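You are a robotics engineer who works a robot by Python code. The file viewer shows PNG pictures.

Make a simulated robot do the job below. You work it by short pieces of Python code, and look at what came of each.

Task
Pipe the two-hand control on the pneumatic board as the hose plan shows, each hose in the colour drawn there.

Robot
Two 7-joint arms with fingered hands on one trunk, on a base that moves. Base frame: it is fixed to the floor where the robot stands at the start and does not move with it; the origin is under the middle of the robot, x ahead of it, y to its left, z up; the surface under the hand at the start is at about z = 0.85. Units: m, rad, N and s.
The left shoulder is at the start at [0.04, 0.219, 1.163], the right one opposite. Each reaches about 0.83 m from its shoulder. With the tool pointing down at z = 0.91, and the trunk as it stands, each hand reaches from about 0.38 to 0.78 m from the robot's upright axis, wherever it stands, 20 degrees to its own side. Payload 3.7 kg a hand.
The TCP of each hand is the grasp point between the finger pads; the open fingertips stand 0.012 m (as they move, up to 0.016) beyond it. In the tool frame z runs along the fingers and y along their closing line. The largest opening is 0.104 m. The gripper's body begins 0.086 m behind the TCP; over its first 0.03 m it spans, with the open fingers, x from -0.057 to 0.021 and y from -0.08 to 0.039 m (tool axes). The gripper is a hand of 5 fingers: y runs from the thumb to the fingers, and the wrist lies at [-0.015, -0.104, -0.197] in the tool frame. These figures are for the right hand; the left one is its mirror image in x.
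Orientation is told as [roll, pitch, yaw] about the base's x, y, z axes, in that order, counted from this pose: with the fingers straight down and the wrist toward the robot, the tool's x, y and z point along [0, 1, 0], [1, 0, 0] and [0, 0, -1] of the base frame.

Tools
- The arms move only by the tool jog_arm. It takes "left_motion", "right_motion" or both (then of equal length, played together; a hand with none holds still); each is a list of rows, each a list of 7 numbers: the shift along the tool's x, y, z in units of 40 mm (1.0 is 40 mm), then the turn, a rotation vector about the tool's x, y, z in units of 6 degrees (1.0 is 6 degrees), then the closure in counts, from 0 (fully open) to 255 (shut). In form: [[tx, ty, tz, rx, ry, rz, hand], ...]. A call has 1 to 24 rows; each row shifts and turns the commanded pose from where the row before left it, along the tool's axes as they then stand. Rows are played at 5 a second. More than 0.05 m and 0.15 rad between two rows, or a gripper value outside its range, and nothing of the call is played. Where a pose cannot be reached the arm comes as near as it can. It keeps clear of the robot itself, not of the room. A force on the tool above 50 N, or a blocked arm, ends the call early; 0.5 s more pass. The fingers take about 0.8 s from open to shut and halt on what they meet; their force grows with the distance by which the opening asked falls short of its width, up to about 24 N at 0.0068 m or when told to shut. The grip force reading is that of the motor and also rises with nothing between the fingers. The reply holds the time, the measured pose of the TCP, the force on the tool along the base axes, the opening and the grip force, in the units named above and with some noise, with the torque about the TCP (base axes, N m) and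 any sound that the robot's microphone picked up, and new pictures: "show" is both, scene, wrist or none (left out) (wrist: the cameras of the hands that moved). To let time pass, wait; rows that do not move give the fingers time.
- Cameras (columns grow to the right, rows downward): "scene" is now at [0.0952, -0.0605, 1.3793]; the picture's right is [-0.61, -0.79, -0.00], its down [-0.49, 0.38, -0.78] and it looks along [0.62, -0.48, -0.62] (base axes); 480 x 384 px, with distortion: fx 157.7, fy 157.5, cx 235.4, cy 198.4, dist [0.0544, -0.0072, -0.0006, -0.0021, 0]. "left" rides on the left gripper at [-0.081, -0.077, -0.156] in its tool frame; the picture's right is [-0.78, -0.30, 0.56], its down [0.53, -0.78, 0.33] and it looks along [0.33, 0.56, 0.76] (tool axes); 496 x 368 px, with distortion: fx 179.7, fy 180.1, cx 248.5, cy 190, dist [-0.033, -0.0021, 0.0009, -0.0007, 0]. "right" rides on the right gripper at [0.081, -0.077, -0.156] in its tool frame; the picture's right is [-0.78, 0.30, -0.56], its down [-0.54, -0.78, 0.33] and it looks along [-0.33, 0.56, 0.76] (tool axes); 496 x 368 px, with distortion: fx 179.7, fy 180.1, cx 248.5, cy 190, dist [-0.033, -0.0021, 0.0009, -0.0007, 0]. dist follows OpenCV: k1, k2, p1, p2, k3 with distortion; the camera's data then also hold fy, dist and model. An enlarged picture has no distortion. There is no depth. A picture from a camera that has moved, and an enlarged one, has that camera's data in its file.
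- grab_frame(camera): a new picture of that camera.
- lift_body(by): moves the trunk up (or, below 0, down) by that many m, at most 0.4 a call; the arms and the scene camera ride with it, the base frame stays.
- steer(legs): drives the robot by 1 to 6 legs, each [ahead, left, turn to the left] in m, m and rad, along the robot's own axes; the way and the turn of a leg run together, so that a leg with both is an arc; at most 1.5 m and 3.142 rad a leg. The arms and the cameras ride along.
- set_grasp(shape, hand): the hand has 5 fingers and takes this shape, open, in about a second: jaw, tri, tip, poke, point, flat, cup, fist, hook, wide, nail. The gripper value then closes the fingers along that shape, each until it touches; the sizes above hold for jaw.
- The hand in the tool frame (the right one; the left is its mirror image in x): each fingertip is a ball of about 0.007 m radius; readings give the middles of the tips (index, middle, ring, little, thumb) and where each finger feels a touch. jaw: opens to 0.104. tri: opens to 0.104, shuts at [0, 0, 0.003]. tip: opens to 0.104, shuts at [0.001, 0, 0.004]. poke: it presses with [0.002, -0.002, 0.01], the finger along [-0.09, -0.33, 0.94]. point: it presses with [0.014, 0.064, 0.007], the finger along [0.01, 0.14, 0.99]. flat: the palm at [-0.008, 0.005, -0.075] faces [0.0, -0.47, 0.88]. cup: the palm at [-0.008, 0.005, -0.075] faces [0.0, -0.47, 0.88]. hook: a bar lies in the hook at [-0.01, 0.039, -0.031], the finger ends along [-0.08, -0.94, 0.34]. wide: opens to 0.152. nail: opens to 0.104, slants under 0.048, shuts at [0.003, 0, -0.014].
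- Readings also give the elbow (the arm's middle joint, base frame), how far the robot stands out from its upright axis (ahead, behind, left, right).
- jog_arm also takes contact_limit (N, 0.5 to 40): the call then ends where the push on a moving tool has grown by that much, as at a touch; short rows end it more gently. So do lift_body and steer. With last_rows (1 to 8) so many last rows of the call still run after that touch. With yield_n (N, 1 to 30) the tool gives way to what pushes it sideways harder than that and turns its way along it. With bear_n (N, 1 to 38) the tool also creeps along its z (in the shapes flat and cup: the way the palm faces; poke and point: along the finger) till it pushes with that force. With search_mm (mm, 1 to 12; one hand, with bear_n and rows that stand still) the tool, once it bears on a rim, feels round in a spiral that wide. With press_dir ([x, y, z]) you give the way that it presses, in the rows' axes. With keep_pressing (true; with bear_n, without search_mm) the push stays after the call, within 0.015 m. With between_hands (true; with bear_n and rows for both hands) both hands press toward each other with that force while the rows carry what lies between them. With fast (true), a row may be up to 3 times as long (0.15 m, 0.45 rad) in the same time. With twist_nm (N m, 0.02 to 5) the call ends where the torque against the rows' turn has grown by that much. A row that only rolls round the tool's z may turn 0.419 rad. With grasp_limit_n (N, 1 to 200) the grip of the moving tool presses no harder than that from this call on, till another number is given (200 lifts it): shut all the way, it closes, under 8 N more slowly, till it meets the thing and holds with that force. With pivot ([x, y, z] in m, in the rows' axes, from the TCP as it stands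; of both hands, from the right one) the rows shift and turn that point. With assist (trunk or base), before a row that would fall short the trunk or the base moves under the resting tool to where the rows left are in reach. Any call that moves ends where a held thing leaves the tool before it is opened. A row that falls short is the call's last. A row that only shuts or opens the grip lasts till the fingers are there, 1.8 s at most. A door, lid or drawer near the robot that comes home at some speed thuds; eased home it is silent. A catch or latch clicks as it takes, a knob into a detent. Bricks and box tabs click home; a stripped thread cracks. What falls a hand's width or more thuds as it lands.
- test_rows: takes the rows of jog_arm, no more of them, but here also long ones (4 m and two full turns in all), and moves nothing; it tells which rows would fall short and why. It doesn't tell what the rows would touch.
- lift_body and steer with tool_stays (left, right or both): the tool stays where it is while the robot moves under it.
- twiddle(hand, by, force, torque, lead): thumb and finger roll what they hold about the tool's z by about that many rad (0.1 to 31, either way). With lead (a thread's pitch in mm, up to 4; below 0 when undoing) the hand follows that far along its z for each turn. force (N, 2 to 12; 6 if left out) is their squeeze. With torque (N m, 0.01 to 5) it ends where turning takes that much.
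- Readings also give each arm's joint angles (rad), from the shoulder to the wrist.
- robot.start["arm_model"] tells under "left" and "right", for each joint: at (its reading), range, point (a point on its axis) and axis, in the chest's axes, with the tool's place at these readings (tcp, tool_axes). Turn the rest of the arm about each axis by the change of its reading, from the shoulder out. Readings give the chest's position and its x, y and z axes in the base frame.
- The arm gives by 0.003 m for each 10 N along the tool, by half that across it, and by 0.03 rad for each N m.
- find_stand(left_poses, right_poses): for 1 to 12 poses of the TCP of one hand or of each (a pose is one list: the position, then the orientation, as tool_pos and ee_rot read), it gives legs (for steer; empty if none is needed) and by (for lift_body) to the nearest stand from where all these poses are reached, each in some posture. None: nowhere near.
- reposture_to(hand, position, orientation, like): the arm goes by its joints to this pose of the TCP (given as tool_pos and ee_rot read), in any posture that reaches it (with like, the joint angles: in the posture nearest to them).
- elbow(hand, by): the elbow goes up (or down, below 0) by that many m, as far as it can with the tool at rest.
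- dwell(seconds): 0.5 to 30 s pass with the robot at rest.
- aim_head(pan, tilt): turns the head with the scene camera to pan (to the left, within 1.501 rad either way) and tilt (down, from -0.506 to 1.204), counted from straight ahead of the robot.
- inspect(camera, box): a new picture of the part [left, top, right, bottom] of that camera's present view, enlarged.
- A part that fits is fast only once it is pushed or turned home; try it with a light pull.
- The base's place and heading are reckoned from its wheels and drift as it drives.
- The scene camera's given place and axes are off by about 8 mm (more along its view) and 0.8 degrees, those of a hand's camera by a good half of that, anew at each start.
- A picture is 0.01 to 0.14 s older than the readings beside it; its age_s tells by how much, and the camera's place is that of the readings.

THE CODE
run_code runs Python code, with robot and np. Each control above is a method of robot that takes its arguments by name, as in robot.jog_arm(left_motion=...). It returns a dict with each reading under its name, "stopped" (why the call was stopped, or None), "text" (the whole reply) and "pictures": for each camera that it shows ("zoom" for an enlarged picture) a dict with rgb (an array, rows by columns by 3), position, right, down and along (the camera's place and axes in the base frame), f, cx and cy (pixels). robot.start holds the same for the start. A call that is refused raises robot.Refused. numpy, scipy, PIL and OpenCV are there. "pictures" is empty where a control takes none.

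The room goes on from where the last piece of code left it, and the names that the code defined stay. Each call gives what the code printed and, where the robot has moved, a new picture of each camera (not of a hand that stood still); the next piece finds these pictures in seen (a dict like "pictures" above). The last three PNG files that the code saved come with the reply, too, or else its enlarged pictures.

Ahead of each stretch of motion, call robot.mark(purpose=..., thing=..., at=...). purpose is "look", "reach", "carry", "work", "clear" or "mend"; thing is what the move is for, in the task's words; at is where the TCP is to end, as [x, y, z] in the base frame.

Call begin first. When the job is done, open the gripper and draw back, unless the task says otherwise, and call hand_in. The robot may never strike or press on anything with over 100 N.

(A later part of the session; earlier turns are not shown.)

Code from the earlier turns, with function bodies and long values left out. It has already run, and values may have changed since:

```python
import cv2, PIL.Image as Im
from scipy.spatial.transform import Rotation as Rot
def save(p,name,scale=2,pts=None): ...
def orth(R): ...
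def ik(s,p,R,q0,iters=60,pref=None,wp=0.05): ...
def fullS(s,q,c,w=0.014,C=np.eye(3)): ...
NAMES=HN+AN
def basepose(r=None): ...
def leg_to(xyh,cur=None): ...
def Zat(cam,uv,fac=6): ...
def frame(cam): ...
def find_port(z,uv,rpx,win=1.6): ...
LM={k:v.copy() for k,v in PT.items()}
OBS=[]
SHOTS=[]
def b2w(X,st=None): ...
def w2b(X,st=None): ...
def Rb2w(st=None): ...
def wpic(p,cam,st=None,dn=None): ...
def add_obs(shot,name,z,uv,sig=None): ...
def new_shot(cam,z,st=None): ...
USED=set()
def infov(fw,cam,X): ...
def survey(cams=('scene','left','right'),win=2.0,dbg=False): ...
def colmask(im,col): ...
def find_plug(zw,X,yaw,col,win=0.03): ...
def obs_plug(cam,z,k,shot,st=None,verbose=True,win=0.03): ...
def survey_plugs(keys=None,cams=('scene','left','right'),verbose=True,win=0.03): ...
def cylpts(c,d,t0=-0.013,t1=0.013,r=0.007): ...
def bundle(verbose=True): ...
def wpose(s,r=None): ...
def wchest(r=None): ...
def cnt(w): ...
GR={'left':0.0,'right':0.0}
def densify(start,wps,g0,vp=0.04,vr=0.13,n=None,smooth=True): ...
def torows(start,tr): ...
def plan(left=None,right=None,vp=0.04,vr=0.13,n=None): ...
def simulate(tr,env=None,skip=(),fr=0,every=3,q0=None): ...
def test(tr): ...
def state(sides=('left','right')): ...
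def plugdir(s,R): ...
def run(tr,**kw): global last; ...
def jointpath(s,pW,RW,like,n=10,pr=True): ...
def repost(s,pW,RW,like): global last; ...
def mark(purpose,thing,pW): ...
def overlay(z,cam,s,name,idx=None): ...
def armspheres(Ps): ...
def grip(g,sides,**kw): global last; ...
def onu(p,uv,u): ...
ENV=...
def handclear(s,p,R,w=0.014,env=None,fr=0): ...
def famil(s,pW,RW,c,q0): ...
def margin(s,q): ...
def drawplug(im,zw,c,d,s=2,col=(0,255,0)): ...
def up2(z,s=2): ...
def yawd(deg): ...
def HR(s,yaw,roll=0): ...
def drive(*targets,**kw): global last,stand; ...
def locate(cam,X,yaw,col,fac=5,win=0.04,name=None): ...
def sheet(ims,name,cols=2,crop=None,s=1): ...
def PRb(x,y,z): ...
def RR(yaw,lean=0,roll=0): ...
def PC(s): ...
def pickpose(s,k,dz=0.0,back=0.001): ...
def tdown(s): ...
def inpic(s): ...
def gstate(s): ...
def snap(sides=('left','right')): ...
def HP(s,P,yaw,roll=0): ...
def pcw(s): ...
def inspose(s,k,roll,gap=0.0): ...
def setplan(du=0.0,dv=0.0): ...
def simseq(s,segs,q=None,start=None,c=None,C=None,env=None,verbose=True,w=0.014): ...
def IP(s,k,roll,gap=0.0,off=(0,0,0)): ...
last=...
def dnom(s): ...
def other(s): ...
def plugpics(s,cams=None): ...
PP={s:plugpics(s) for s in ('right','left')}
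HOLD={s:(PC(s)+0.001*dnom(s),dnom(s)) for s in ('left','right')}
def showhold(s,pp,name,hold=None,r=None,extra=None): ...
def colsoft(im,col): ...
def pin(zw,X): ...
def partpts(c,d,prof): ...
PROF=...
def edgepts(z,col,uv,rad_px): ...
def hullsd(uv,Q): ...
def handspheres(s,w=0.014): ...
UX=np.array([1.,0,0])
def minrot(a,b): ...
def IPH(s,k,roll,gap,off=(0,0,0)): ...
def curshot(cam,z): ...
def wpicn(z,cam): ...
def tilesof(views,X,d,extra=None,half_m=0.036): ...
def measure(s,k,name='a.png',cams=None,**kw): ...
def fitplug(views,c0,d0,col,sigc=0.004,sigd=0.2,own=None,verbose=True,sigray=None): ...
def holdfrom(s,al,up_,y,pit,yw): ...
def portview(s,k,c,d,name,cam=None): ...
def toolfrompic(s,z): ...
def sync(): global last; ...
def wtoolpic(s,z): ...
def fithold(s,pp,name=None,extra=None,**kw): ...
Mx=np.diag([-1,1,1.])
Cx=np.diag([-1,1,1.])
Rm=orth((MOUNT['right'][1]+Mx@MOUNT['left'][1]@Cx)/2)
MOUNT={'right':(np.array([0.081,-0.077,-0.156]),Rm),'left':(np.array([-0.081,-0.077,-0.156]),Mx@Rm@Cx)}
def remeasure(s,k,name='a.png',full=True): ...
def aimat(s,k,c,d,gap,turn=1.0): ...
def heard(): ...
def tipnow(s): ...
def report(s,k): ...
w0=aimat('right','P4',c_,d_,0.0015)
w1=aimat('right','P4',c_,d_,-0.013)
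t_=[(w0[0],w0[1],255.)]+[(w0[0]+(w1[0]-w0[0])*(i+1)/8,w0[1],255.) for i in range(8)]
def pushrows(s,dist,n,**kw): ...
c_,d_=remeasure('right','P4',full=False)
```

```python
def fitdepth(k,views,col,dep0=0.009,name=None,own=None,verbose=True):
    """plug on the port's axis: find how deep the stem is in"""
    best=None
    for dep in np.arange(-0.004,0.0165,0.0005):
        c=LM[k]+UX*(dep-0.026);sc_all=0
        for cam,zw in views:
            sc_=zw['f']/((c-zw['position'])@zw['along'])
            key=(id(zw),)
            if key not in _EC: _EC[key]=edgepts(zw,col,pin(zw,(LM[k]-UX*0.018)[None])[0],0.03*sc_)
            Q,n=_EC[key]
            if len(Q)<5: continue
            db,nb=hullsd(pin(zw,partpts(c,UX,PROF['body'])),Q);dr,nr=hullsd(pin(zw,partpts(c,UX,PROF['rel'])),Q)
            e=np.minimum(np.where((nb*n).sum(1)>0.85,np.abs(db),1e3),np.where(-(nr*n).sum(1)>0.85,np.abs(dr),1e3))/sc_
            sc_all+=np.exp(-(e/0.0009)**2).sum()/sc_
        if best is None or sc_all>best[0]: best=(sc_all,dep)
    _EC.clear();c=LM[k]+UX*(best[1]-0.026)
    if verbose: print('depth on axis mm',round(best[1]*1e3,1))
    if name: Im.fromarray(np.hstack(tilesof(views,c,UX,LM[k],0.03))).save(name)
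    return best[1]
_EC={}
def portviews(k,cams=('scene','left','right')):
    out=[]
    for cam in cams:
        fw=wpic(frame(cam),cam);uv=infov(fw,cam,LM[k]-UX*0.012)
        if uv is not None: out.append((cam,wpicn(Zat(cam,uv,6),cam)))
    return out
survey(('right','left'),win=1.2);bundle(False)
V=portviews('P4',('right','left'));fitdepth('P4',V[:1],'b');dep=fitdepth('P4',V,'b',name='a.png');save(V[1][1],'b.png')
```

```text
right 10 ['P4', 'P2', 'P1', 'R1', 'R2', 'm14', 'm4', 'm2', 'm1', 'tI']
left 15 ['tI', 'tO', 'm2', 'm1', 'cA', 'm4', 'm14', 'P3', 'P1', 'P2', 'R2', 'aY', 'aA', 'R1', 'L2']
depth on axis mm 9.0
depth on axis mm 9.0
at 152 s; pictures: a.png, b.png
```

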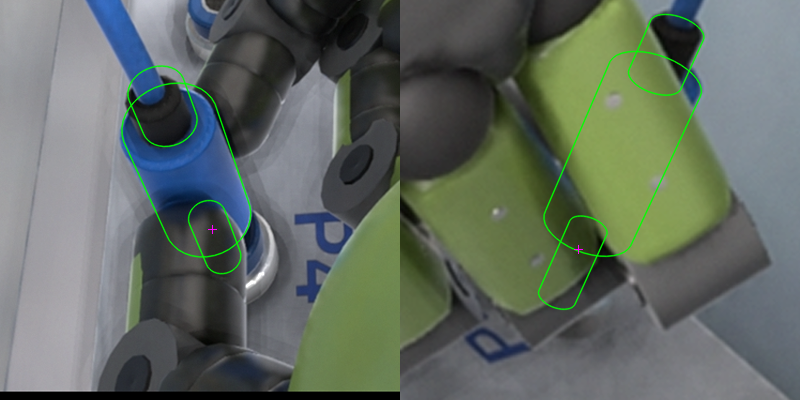

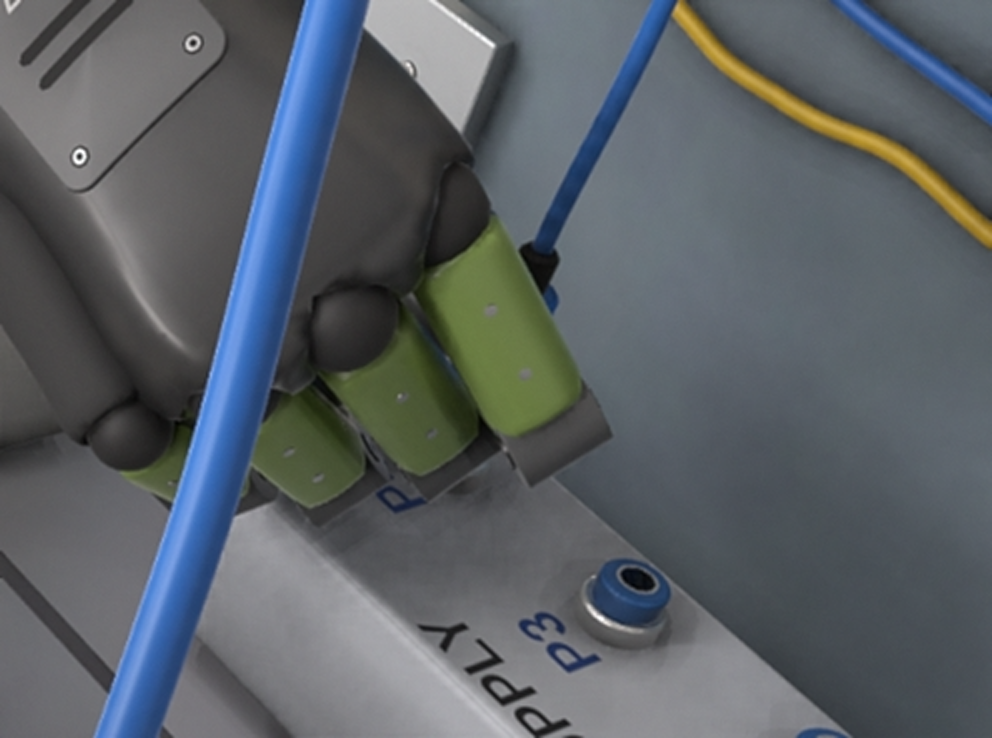

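```python
USED.add('P4');OBS[:]=[o for o in OBS if not (o['name']=='P4' and o['shot']>=len(SHOTS)-2)]
pushrows('right',0.006,5,contact_limit=15,grasp_limit_n=24);report('right','P4');gstate('right')
V=portviews('P4',('right','left'));dep=fitdepth('P4',V,'b',name='a.png')
```

```text
t 153.3 depth 16.9 lat [1.8 0.2] F [-11.7  -1.7   2.5] gf 23.6 ['heard: snap'] None
153.3 right gf 23.6 w 0.0081 tips [0.004, 0.0104, -0.0137] [0.0039, -0.0142, -0.0148] touch [[0.0024, 0.0045, -0.0088], None, None, None, [0.0007, -0.0079, -0.0082]]
depth on axis mm 13.0
at 153 s; pictures: scene, right, a.png
```

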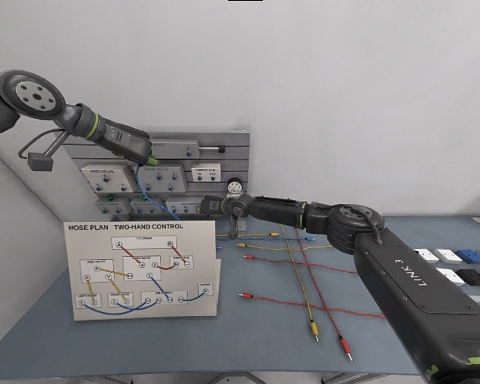

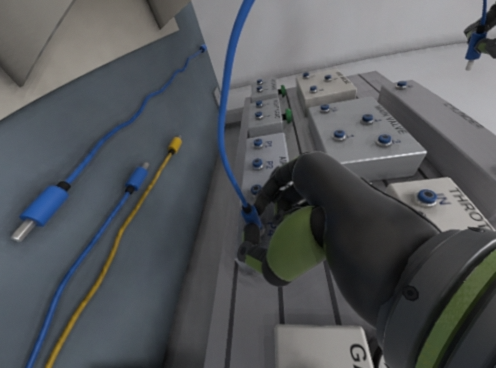

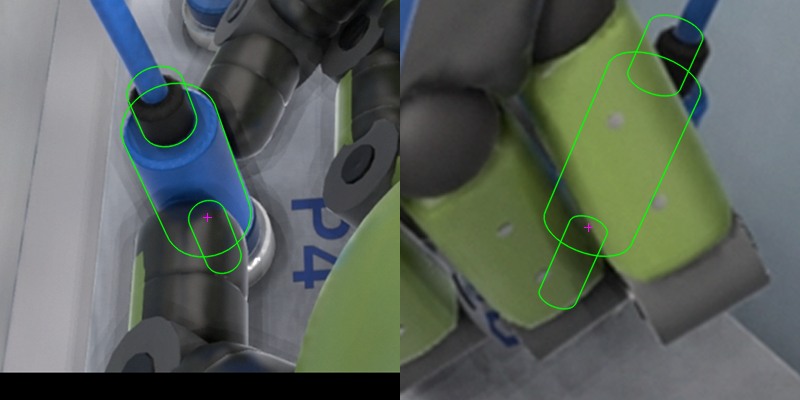

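```python
pushrows('right',-0.007,4);report('right','P4');gstate('right')
V=portviews('P4',('right','left'));dep=fitdepth('P4',V,'b',name='a.png')
```

```text
t 155.7 depth 15.7 lat [ 0.7 -0.3] F [1.8 1.8 1.6] gf 23.7 [] None
155.7 right gf 23.7 w 0.007 tips [0.0032, 0.0096, -0.0127] [0.0029, -0.0139, -0.0161] touch [[0.0002, 0.0055, -0.0081], None, None, None, [-0.0002, -0.0079, -0.0073]]
depth on axis mm 15.0
at 156 s; pictures: scene, a.png
```

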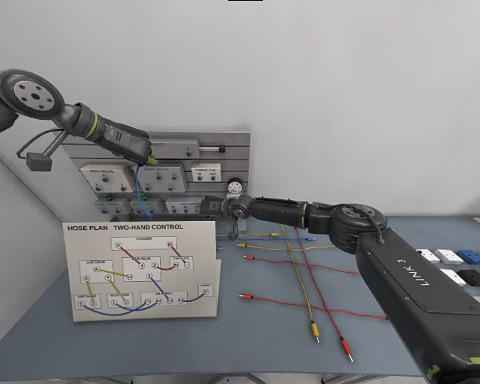

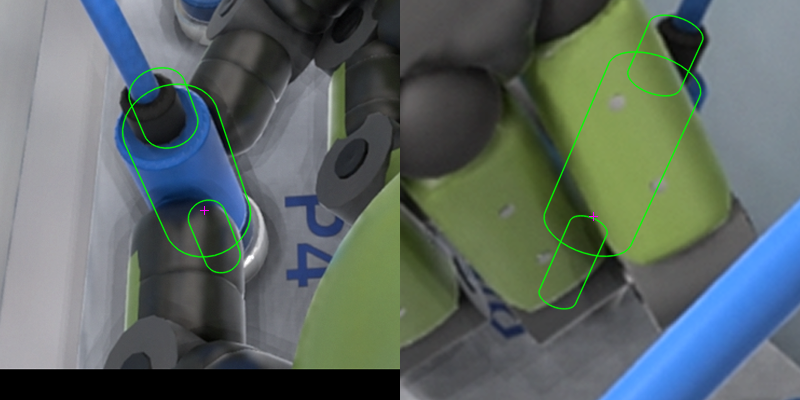

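```python
pushrows('right',-0.002,2);report('right','P4')
F_=(Rb2w()@last['right_contact_force'])[0]
if F_>3:
    mark('clear','blue hose',LM['P4']+[-0.12,-0.2,0.05])
    p,R=wpose('right');run({'right':[(p+UX*0.002,R,cnt(0.024)),(p+UX*0.002,R,cnt(0.024))]});last=robot.dwell(seconds=0.5);report('right','P4');gstate('right')
    V=portviews('P4',('right','left'));dep=fitdepth('P4',V,'b',name='a.png')
```

```text
t 156.5 depth 15.2 lat [0.3 0.7] F [3.4 2.7 1.2] gf 24.1 [] None
t 158.5 depth 14.4 lat [-0.8 -0.3] F [-0.8  0.5  0.2] gf 0.0 [] None
158.5 right gf 0.0 w 0.0247 tips [0.0024, 0.0201, -0.0141] [0.0021, -0.0202, -0.0149] touch [None, None, None, None, None]
depth on axis mm 16.0
at 159 s; pictures: scene, right, a.png
```

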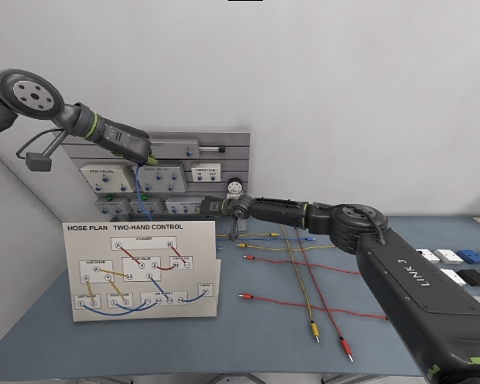

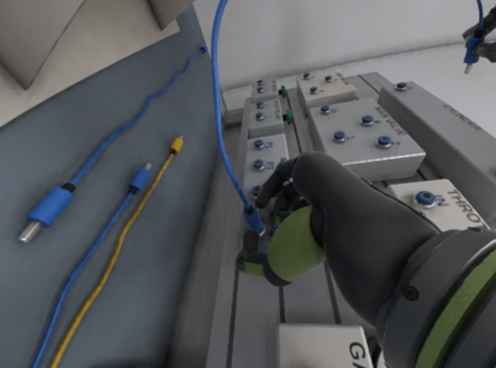

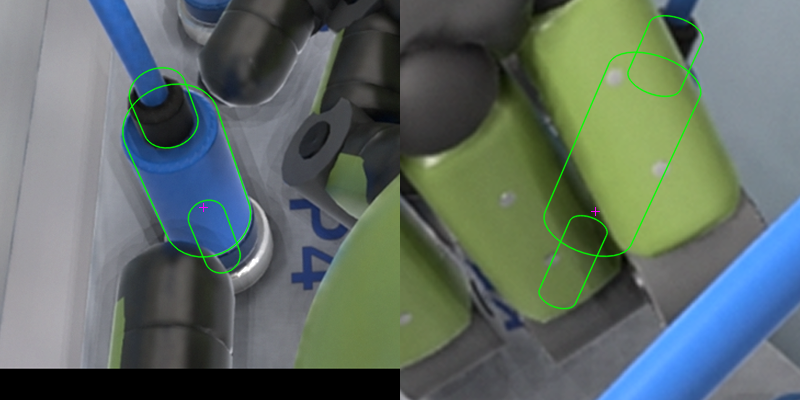

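```python
def retreat(s,up=0.03,back=0.012):
    p,R=wpose(s);dn=dnom(s);upv=R@np.array([-dn[2]*(1 if s=='right' else -1),0,-abs(dn[0])]);return (p+upv*up-UX*back,R)
w=retreat('right');pr,Rr_=w
wr_=[w,(pr+[-0.02,-0.07,0.06],Rr_),HP('right',[0.76,-0.52,1.17],0,10)]
wl_=[HP('left',[0.80,-0.04,1.25],0,-20),HP('left',[0.805,-0.26,1.21],0,-55),IPH('left','gP',-57,0.035,(0,0,0.10))]
tr=plan(left=wl_,right=wr_,vp=0.025,vr=0.1);simulate(tr,every=4);test(tr)
def handgap(tr):
    c,C=wchest();q={s:np.array(last[s+'_joint angles']) for s in ('left','right')};best=(9,)
    for i in range(len(next(iter(tr.values())))):
        S={}
        for s in q:
            if s in tr: p,R,g=tr[s][i];q[s],e=ik(s,C.T@(p-c),C.T@R,q[s])
            S[s]=fullS(s,q[s],c,0.02,C)[0]
        D=np.linalg.norm(S['left'][:,None,:3]-S['right'][None,:,:3],axis=2)-S['left'][:,None,3]-S['right'][None,:,3];a_,b_=np.unravel_index(D.argmin(),D.shape)
        best=min(best,(round(float(D.min()),3),NAMES[a_],NAMES[b_],i))
    print('arm gap',best)
handgap(tr)
```

```text
left 0 [ 2.28  0.96 -1.93  1.62  1.98 -1.   -1.32] el [0.44 0.2  1.35] e 0.0 (0.0768, 'cyl', 'rPIP')
  left 4 [ 2.31  0.72 -1.99  1.66  1.83 -1.01 -1.1 ] el [0.48 0.14 1.39] e 0.0 (0.0724, 'cyl', 'lPIP')
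  left 8 [ 2.32  0.42 -2.03  1.6   1.75 -1.07 -0.94] el [0.51 0.06 1.42] e 0.0 (0.0753, 'cyl', 'ttip')
  left 12 [ 2.28  0.11 -2.05  1.42  1.74 -1.19 -0.9 ] el [ 0.53 -0.04  1.42] e 0.0 (0.0765, 'thr', 'itip')
  left 16 [ 2.17 -0.07 -2.09  1.27  1.75 -1.24 -0.88] el [ 0.55 -0.09  1.39] e 0.0 (0.0673, 'gauge', 'rPIP')
  left 19 [ 2.09 -0.14 -2.12  1.18  1.76 -1.25 -0.87] el [ 0.56 -0.11  1.37] e 0.0 (0.0572, 'gauge', 'lDIP')
left worst (0.0572, 'gauge', 'lDIP', 19)
  right 0 [ 1.45  0.23 -1.75  1.25  1.33 -0.21 -0.57] el [ 0.6  -0.55  1.19] e 0.0 (0.0173, 'sup', 'rDIP')
  right 4 [ 1.57  0.45 -1.72  1.52  1.34 -0.3  -0.52] el [ 0.58 -0.61  1.22] e 0.0 (0.0278, 'gauge', 'lDIP')
  right 8 [ 1.66  0.7  -1.72  1.72  1.5  -0.35 -0.67] el [ 0.54 -0.68  1.25] e 0.0 (0.0531, 'gauge', 'lDIP')
  right 12 [ 1.69  0.96 -1.66  1.85  1.73 -0.44 -0.94] el [ 0.49 -0.74  1.25] e 0.0 (0.0983, 'gauge', 'itip')
  right 16 [ 1.7   1.19 -1.56  1.9   1.96 -0.6  -1.22] el [ 0.42 -0.78  1.24] e 0.0 (0.1719, 'gauge', 'iDIP')
  right 19 [ 1.7   1.3  -1.51  1.88  2.07 -0.69 -1.35] el [ 0.39 -0.79  1.24] e 0.0 (0.2169, 'gauge', 'iDIP')
right worst (0.0173, 'sup', 'rDIP', 0)
every row is in reach
left fingertips at the last pose, as now bent (base frame): [[0.687, -0.522, 1.111], [0.662, -0.545, 1.145], [0.667, -0.56, 1.155], [0.671, -0.571, 1.161], [0.692, -0.512, 1.133]]
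right fingertips at the last pose, as now bent (base frame): [[0.576, -0.712, 1.173], [0.552, -0.735, 1.199], [0.557, -0.743, 1.215], [0.558, -0.747, 1.228], [0.564, -0.75, 1.166]]
arm gap (0.049, 'iPIP', 'iPIP', 12)
at 159 s; pictures: scene
```

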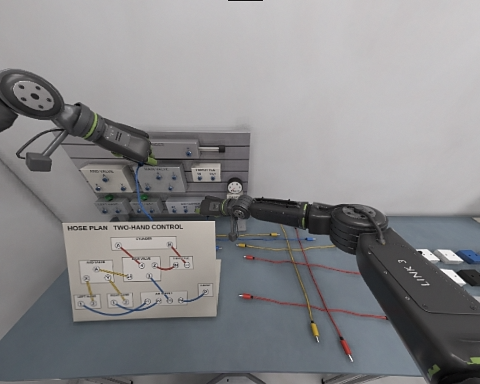

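```python
def pad(s,t,before=0,after=0):
    p,R=wpose(s);return [(p,R,GR[s])]*before+t+[t[-1]]*after
tr={'right':pad('right',densify(wpose('right'),wr_,GR['right'],0.025,0.1,17),0,6),'left':pad('left',densify(wpose('left'),wl_,GR['left'],0.025,0.1,19),4,0)}
handgap(tr);mark('carry','blue hose',LM['gP']-[0.013,0,0]);run(tr);state();gstate('left')
if not last['stopped']:
    sync();c_,d_=measure('left','gP');V=portviews('P4');fitdepth('P4',V,'b',name='b.png')
```

```text
arm gap (0.094, 'j7', 'iPIP', 22)
left p [ 0.8202 -0.2744  1.114 ] d [ 0.9913  0.0842 -0.1014] F [-0.4 -0.7 -0.9] w 0.0073 gf 5.3 
   q [ 1.96 -0.05 -1.9   1.21  1.53 -1.41 -0.86] el [ 0.579 -0.094  1.334] (0.1179, 'plan', 'cam')
right p [ 0.7721 -0.518   1.1603] d [ 1.     -0.0019  0.0026] F [0.1 0.4 0.7] w 0.0247 gf 0.0 
   q [ 1.72  1.28 -1.5   1.89  2.04 -0.7  -1.31] el [ 0.395 -0.796  1.236] (0.264, 'back', 'flange')
t 164.3 chest [ 0.2463 -0.2808  1.2186] stopped None {'left_touch': [[-0.0015, 0.0033, -0.0101], None, None, None, [-0.0013, -0.0099, -0.0095]]}
164.3 left gf 5.3 w 0.0073 tips [-0.004, 0.0082, -0.0132] [-0.0023, -0.015, -0.0146] touch [[-0.0015, 0.0033, -0.0101], None, None, None, [-0.0013, -0.0099, -0.0095]]
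scene 10 ['m14', 'L2', 'R1', 'R2', 'm1', 'tI', 'P1', 'P2', 'P3', 'tO']
left 13 ['gP', 'tI', 'tO', 'P1', 'P2', 'P3', 'm4', 'm2', 'm14', 'm1', 'R1', 'R2', 'L2']
right 3 ['gP', 'P2', 'P3']
  fit sd mm [0.77 0.2  0.53] deg [0.3 0.5] offs [ 0.1  0.   0.2  0.4 -0.1  0.1] inl [204, 30] [458, 86]
left hold: along 5.2 up -4.8 y -2.0 mm; pitch up 12.3, toward fingers -3.9 deg tip [ 0.8412 -0.2773  1.1217] dir [ 0.9956 -0.0579  0.0732]
port - tip (mm) [ 33.7   2.6 -99.4] tilt deg [-3.3  4.2]
depth on axis mm 12.5
at 164 s; pictures: scene, right, left, a.png, b.png
```

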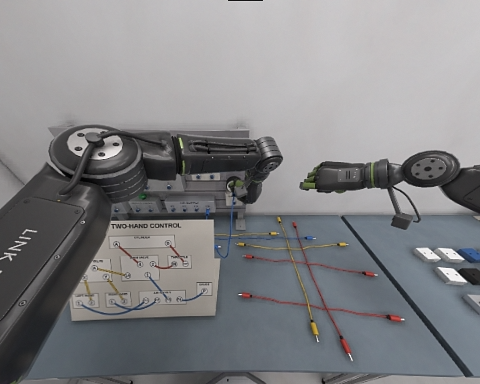

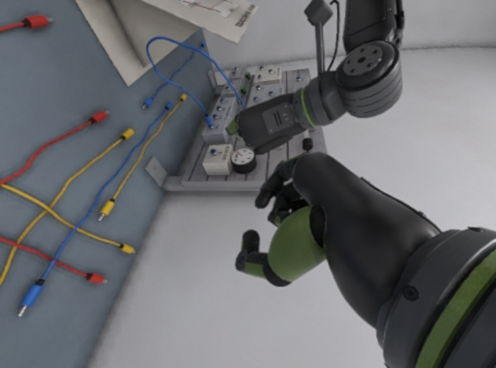

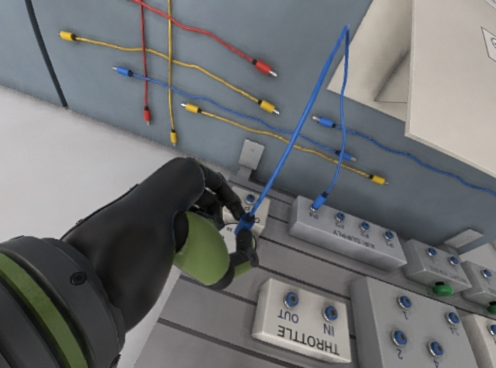

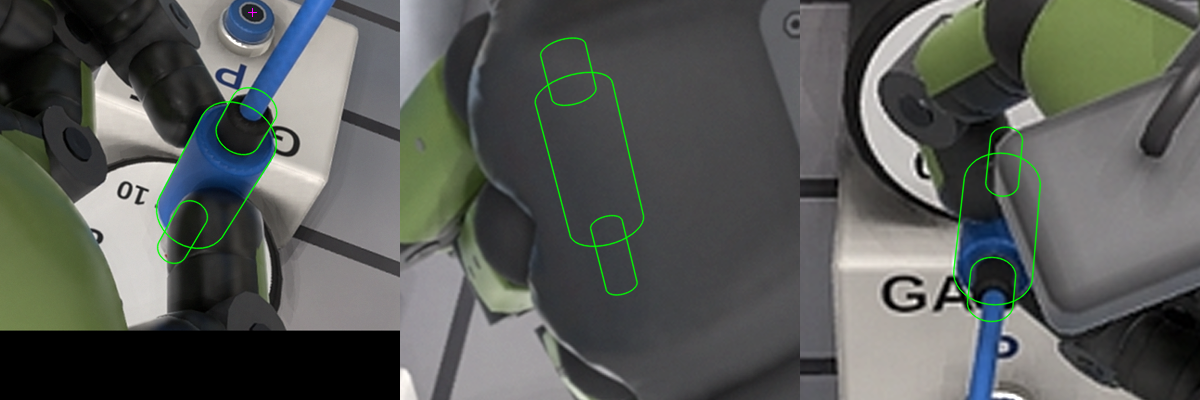

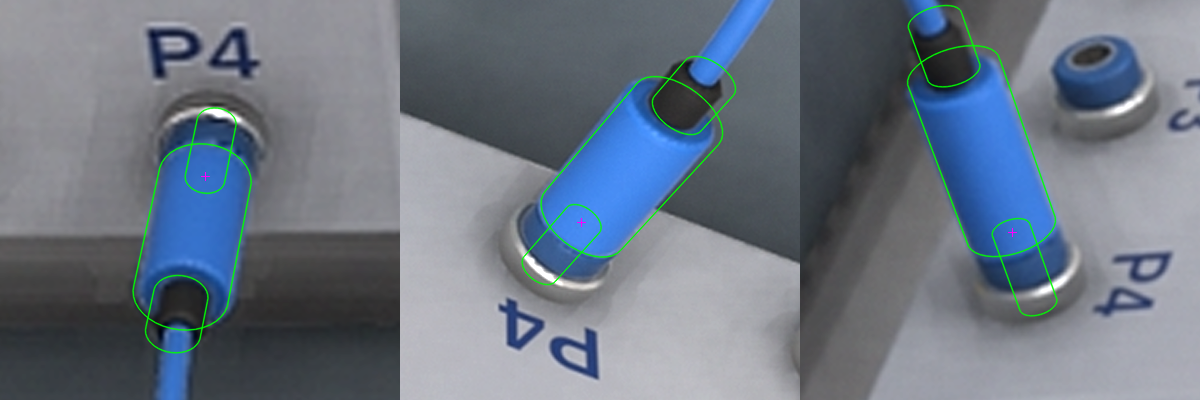

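```python
HOLD['left']=holdfrom('left',3.5,-4.5,-2.5,12,-3.5)
c_,d_=remeasure('left','gP',None,False)
w1=aimat('left','gP',c_,d_,0.008);w0=(w1[0]+[-0.015,0,0.035],w1[1])
tr=plan(left=[w0,w1],vp=0.022);simulate(tr,every=3)
run(tr);state(['left']);gstate('left')
if not last['stopped']:
    c_,d_=remeasure('left','gP')
    pp=plugpics('left');H0=HOLD['left'];fithold('left',pp,'b.png',LM['gP'],sigc=0.002);HOLD['left']=H0
```

```text
fit sd mm [0.17 0.2  0.19] deg [0.3 0.5] offs [0.  0.  0.2] inl [203] [455]
left hold: along 3.7 up -4.5 y -2.7 mm; pitch up 12.2, toward fingers -4.1 deg tip [ 0.8398 -0.2772  1.1226] dir [ 0.9957 -0.0547  0.0751]
port - tip (mm) [  35.1    2.5 -100.3] tilt [-3.1  4.3]
  left 0 [ 1.95 -0.07 -1.91  1.18  1.53 -1.41 -0.86] el [ 0.58 -0.1   1.33] e 0.0 (0.0538, 'gauge', 'lDIP')
  left 3 [ 1.83 -0.12 -1.95  1.05  1.54 -1.38 -0.89] el [ 0.59 -0.11  1.29] e 0.0 (0.039, 'gauge', 'lDIP')
  left 6 [ 1.75 -0.15 -1.98  0.94  1.51 -1.33 -0.92] el [ 0.59 -0.12  1.27] e 0.0 (0.0245, 'gauge', 'lDIP')
left worst (0.0245, 'gauge', 'lDIP', 6)
left p [ 0.8476 -0.2735  1.0155] d [ 0.975   0.1393 -0.1731] F [ 0.4 -0.1 -0.2] w 0.0073 gf 5.9 
   q [ 1.56 -0.1  -1.61  0.96  1.13 -1.53 -0.97] el [ 0.598 -0.111  1.216] (0.049, 'plan', 'fore')
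t 166.2 chest [ 0.2463 -0.2805  1.219 ] stopped None {'left_touch': [[-0.0007, 0.0033, -0.0097], None, None, None, [-0.0008, -0.0098, -0.0094]]}
166.2 left gf 5.9 w 0.0073 tips [-0.004, 0.0082, -0.0132] [-0.0023, -0.015, -0.0146] touch [[-0.0007, 0.0033, -0.0097], None, None, None, [-0.0008, -0.0098, -0.0094]]
left 5 ['P2', 'P3', 'P1', 'R2', 'R1']
  fit sd mm [0.17 0.2  0.19] deg [0.3 0.5] offs [-0.   0.   0.2] inl [207] [416]
left hold: along 3.7 up -4.2 y -2.6 mm; pitch up 12.2, toward fingers -3.6 deg tip [ 0.867  -0.2745  1.0216] dir [ 1.     -0.0026 -0.0068]
port - tip (mm) [ 7.8 -0.4  1.1] tilt [-0.1 -0.4]
  fit sd mm [0.69 0.21 0.55] deg [0.3 0.5] offs [ 0.1  0.   0.2  1.   0.  -0. ] inl [205, 30] [418, 87]
left hold: along 4.5 up -4.3 y -2.2 mm; pitch up 12.3, toward fingers -3.7 deg tip [ 0.8679 -0.2751  1.021 ] dir [ 1.     -0.005  -0.0038]
at 166 s; pictures: scene, left, a.png, b.png
```

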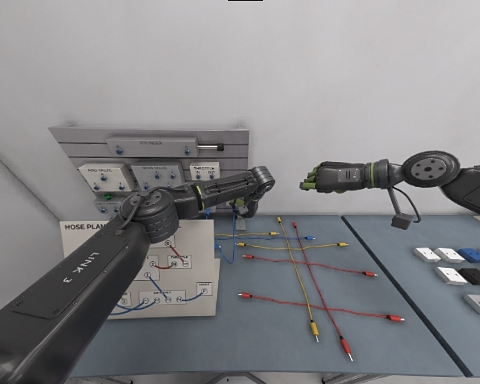

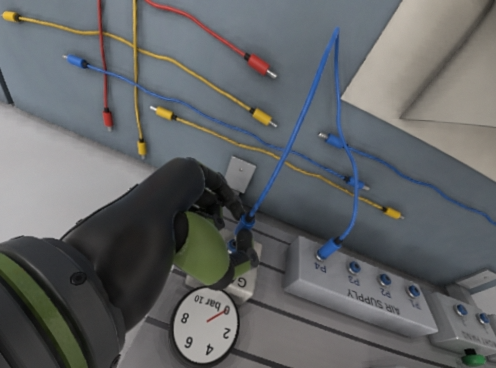

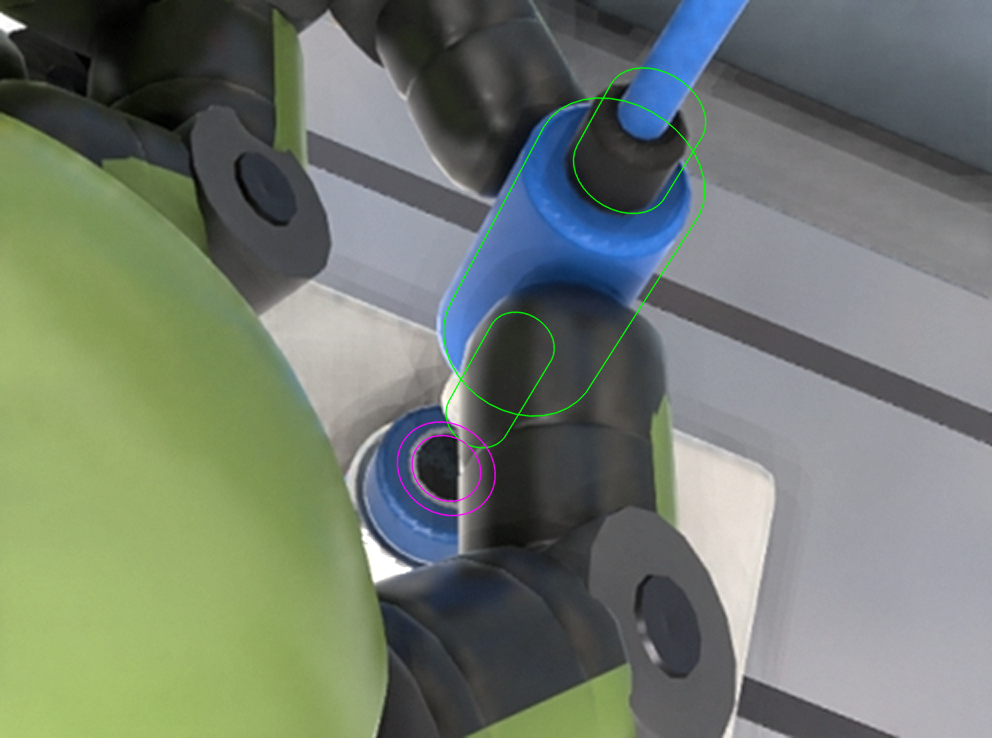

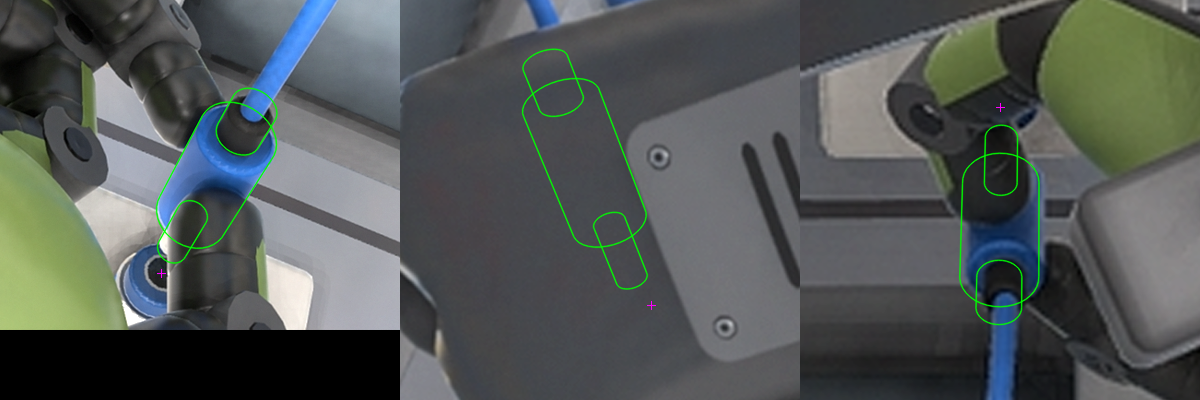

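```python
def feed(s,k,c,d,lim=4):
    w0=aimat(s,k,c,d,0.002);w1=aimat(s,k,c,d,-0.009);g=GR[s]
    gap=(LM[k]-c-0.026*d)[0];pre=densify(wpose(s),[w0],g,n=max(1,int(np.ceil((gap-0.002)/0.004))))
    run({s:pre+[(w0[0]+(w1[0]-w0[0])*(i+1)/5,w0[1],g) for i in range(5)]},contact_limit=lim);report(s,k)
    return (tipnow(s)-LM[k])[0]
def home(s,k,n=7):
    dep=(tipnow(s)-LM[k])[0]
    pushrows(s,0.013-dep+0.006,n,contact_limit=17,grasp_limit_n=24);report(s,k);return heard()
mark('work','blue hose',aimat('left','gP',c_,d_,-0.013)[0])
dep=feed('left','gP',c_,d_);gstate('left')
if dep>0.004: home('left','gP');gstate('left')
V=portviews('gP',('left','scene'));fitdepth('gP',V,'b',name='a.png')
```

```text
STOPPED stopped in row 7 (left hand): the force on the tool changed by as much as was asked; the commanded pose now lies on the row's line, as far along as the tool got
t 168.5 depth 6.1 lat [-1.   0.5] F [0.5 0.4 2.2] gf 9.2 [] stopped in row 7 (left hand): the force on the tool changed by as much as was asked; the commanded pose now lies on the row's line, as far along as the tool got
168.5 left gf 9.2 w 0.0062 tips [-0.0045, 0.0087, -0.0134] [-0.0031, -0.0144, -0.0145] touch [[-0.0053, 0.0038, -0.0098], None, None, None, [-0.0009, -0.01, -0.0076]]
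t 170.3 depth 14.0 lat [-2.3  1.1] F [-12.7   1.4   2.9] gf 24.1 [] None
170.3 left gf 24.1 w 0.0052 tips [-0.0042, 0.0087, -0.013] [-0.0053, -0.0142, -0.015] touch [[-0.0044, 0.0037, -0.0066], None, None, None, [-0.0022, -0.0102, -0.0083]]
depth on axis mm 11.0
at 170 s; pictures: scene, left, a.png
```

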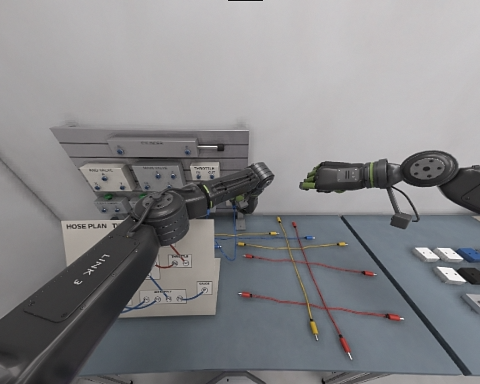

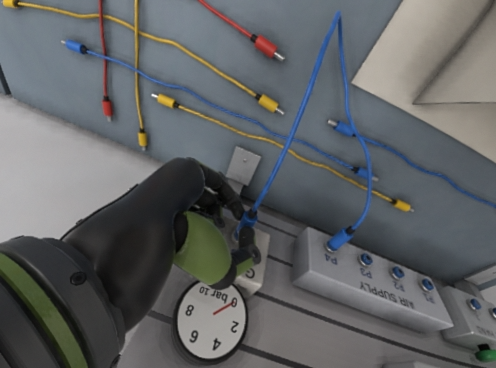

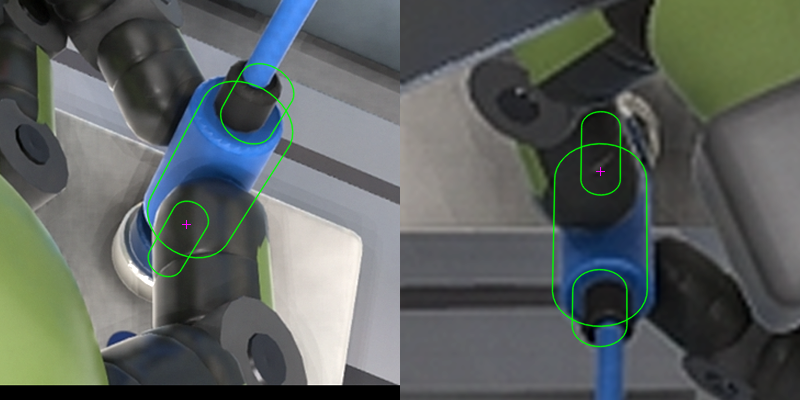

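```python
p,R=wpose('left');run({'left':[(p+np.array([0.0035,0.0015,-0.0007])*(i+1)/3,R,255.) for i in range(3)]},contact_limit=10);report('left','gP');gstate('left')
V=portviews('gP',('left','scene'));fitdepth('gP',V,'b',name='a.png')
```

```text
t 171.7 depth 16.4 lat [-1.4  1. ] F [-12.3   0.8   3.4] gf 24.0 ['heard: snap'] None
171.7 left gf 24.0 w 0.0052 tips [-0.0042, 0.0087, -0.013] [-0.0053, -0.0142, -0.015] touch [[-0.0009, 0.0034, -0.0076], None, None, None, [-0.0023, -0.0104, -0.009]]
depth on axis mm 12.5
at 172 s; pictures: scene, left, a.png
```

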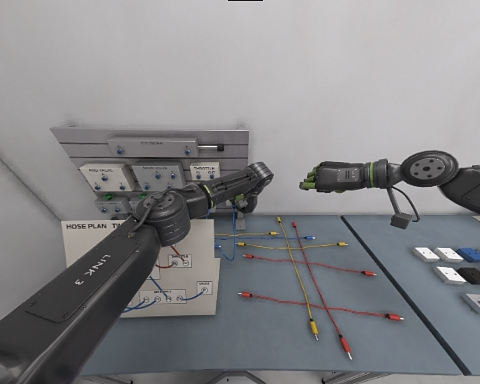

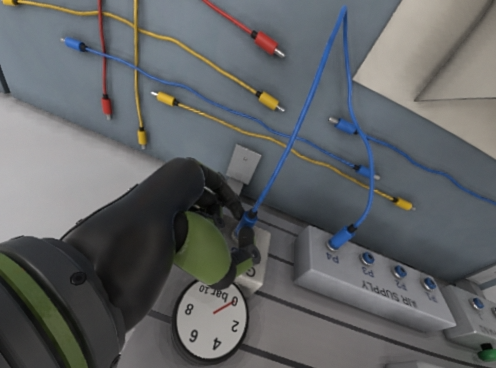

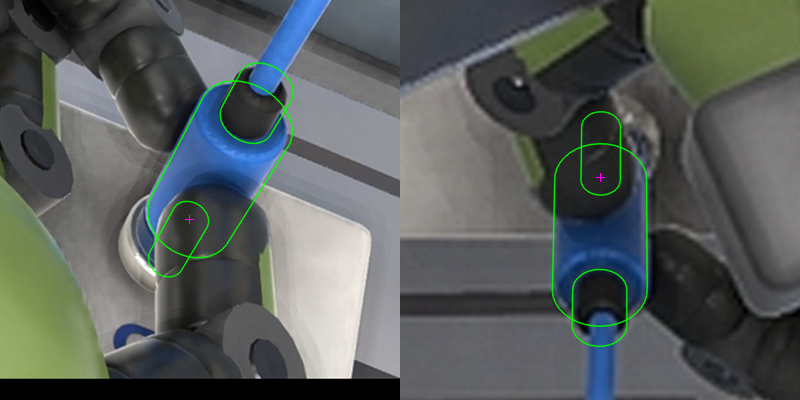

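```python
def pulltest(s,k):
    F0=(Rb2w()@last[s+'_contact_force'])[0];d0=(tipnow(s)-LM[k])[0]
    pushrows(s,-(0.0035+0.00045*max(0,-F0)),5);report(s,k);F1=(Rb2w()@last[s+'_contact_force'])[0]
    if F1<2.5 and (d0-(tipnow(s)-LM[k])[0])<0.005:
        pushrows(s,-0.002,2);report(s,k);F1=(Rb2w()@last[s+'_contact_force'])[0]
    return F1
def release(s,w=0.024):
    p,R=wpose(s);run({s:[(p+UX*0.0015,R,cnt(w))]*3});sync();gstate(s)
USED.add('gP')
if pulltest('left','gP')>2.5:
    mark('clear','blue hose',[0.78,-0.28,1.25]);release('left')
    w=retreat('left');pl,Rl=w
    tr=plan(left=[w,(pl+[-0.03,-0.005,0.08],Rl),HP('left',[0.76,-0.24,1.26],0,-40)],vp=0.03);simulate(tr,every=0)
    run(tr);state(['left']);sync();survey(win=1.2);bundle(False)
    V=portviews('gP');fitdepth('gP',V,'b',name='a.png')
```

```text
t 172.9 depth 14.5 lat [-0.2 -0.1] F [ 3.8 -3.   3.7] gf 23.7 [] None
173.9 left gf 0.1 w 0.0259 tips [-0.0019, 0.0195, -0.0133] [-0.0018, -0.0223, -0.0143] touch [None, None, None, None, None]
left worst (0.0118, 'gauge', 'rDIP', 0)
left p [ 0.7686 -0.2362  1.2521] d [1.     0.0037 0.0073] F [-0.8 -1.  -0.3] w 0.0242 gf 0.1 
   q [ 1.93  0.29 -1.31  1.59  1.36 -1.66 -0.8 ] el [0.572 0.015 1.331] (0.1763, 'plan', 'elbow')
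t 176.7 chest [ 0.246  -0.2801  1.2181] stopped None {}
scene 16 ['aA', 'aX', 'aY', 'm14', 'L1', 'L2', 'R1', 'R2', 'm4', 'm2', 'm1', 'tI', 'P1', 'P2', 'P3', 'tO']
left 13 ['tI', 'tO', 'cB', 'P2', 'P3', 'm2', 'm1', 'P1', 'm4', 'm14', 'R1', 'R2', 'aY']
right 5 ['P2', 'P3', 'cB', 'tI', 'tO']
depth on axis mm 12.5
at 177 s; pictures: scene, left, a.png
```

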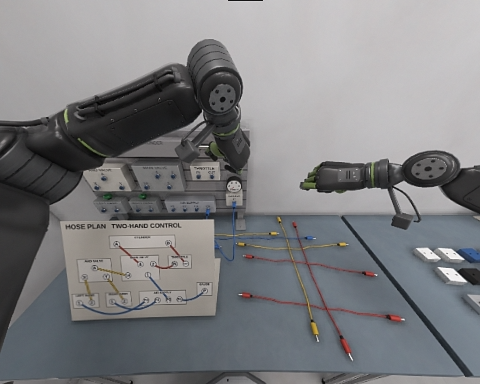

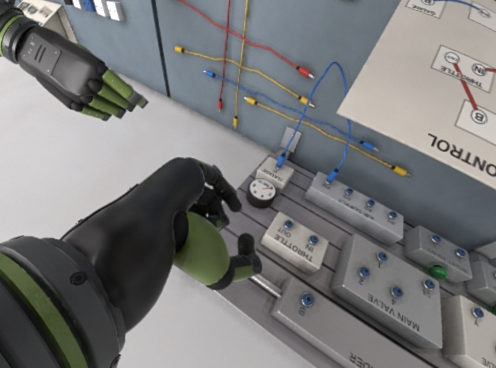

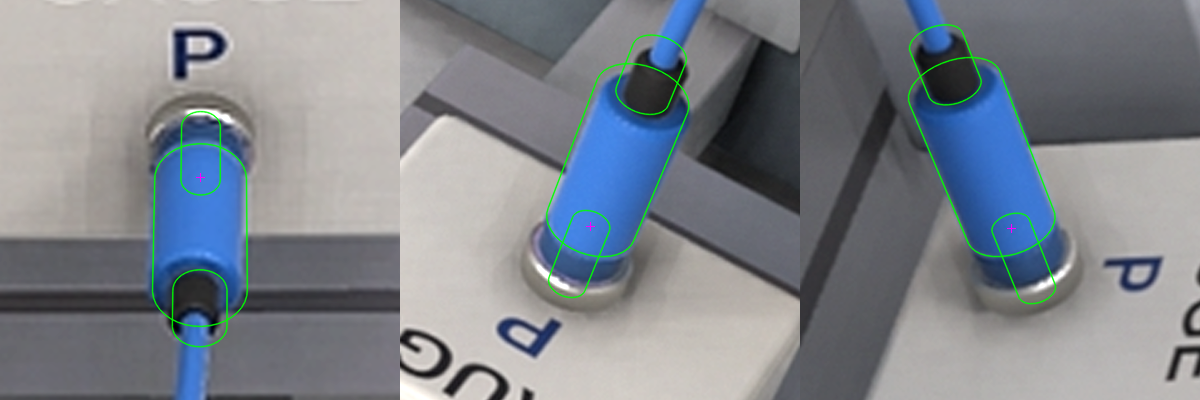

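```python
import inspect
for k,v in ENV.items(): print(k,np.round(v[0],3),np.round(v[1],3))
f=frame('scene');save(f,'a.png',3);save(frame('left'),'b.png',2);save(frame('right'),'c.png',2)
state()
```

```text
plan [ 0.612 -0.008  0.983] [0.153 0.211 0.003]
pfoot [ 0.633 -0.008  0.846] [0.096 0.211 0.007]
table [ 0.702 -0.227  0.835] [0.277 0.592 0.015]
board [ 0.948 -0.003  1.1  ] [0.022 0.328 0.2  ]
wall [0.5   0.665 1.5  ] [1.5   0.035 1.5  ]
back [ 1.045 -0.5    1.5  ] [0.055 1.5   1.5  ]
cyl [ 0.908 -0.01   1.25 ] [0.023 0.14  0.028]
and [0.908 0.199 1.129] [0.023 0.071 0.051]
main [0.908 0.006 1.134] [0.023 0.081 0.056]
thr [ 0.908 -0.17   1.16 ] [0.023 0.052 0.033]
sup [ 0.908 -0.086  0.993] [0.023 0.104 0.033]
RH [0.908 0.108 0.993] [0.023 0.054 0.033]
LH [0.908 0.248 0.993] [0.023 0.054 0.033]
btnR [0.902 0.108 1.038] [0.017 0.017 0.012]
btnL [0.902 0.249 1.038] [0.017 0.017 0.012]
gauge [ 0.906 -0.276  1.068] [0.024 0.034 0.068]
gus [ 0.675 -0.008  0.952] [0.109 0.13  0.012]
gus2 [ 0.64  -0.008  0.905] [0.04  0.13  0.055]
left p [ 0.7697 -0.2374  1.2535] d [1.     0.0014 0.0077] F [-0.8 -1.  -0.3] w 0.0242 gf 0.1 
   q [ 1.93  0.29 -1.31  1.59  1.36 -1.66 -0.8 ] el [0.572 0.015 1.331] (0.1763, 'plan', 'elbow')
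right p [ 0.7722 -0.5182  1.1606] d [ 1.     -0.0005  0.0037] F [ 1.  -0.1 -0.5] w 0.0247 gf 0.0 
   q [ 1.69  1.28 -1.47  1.88  2.04 -0.71 -1.31] el [ 0.395 -0.795  1.234] (0.2641, 'back', 'flange')
t 176.7 chest [ 0.2459 -0.28    1.2181] stopped None {}
at 177 s; pictures: a.png, b.png, c.png
```

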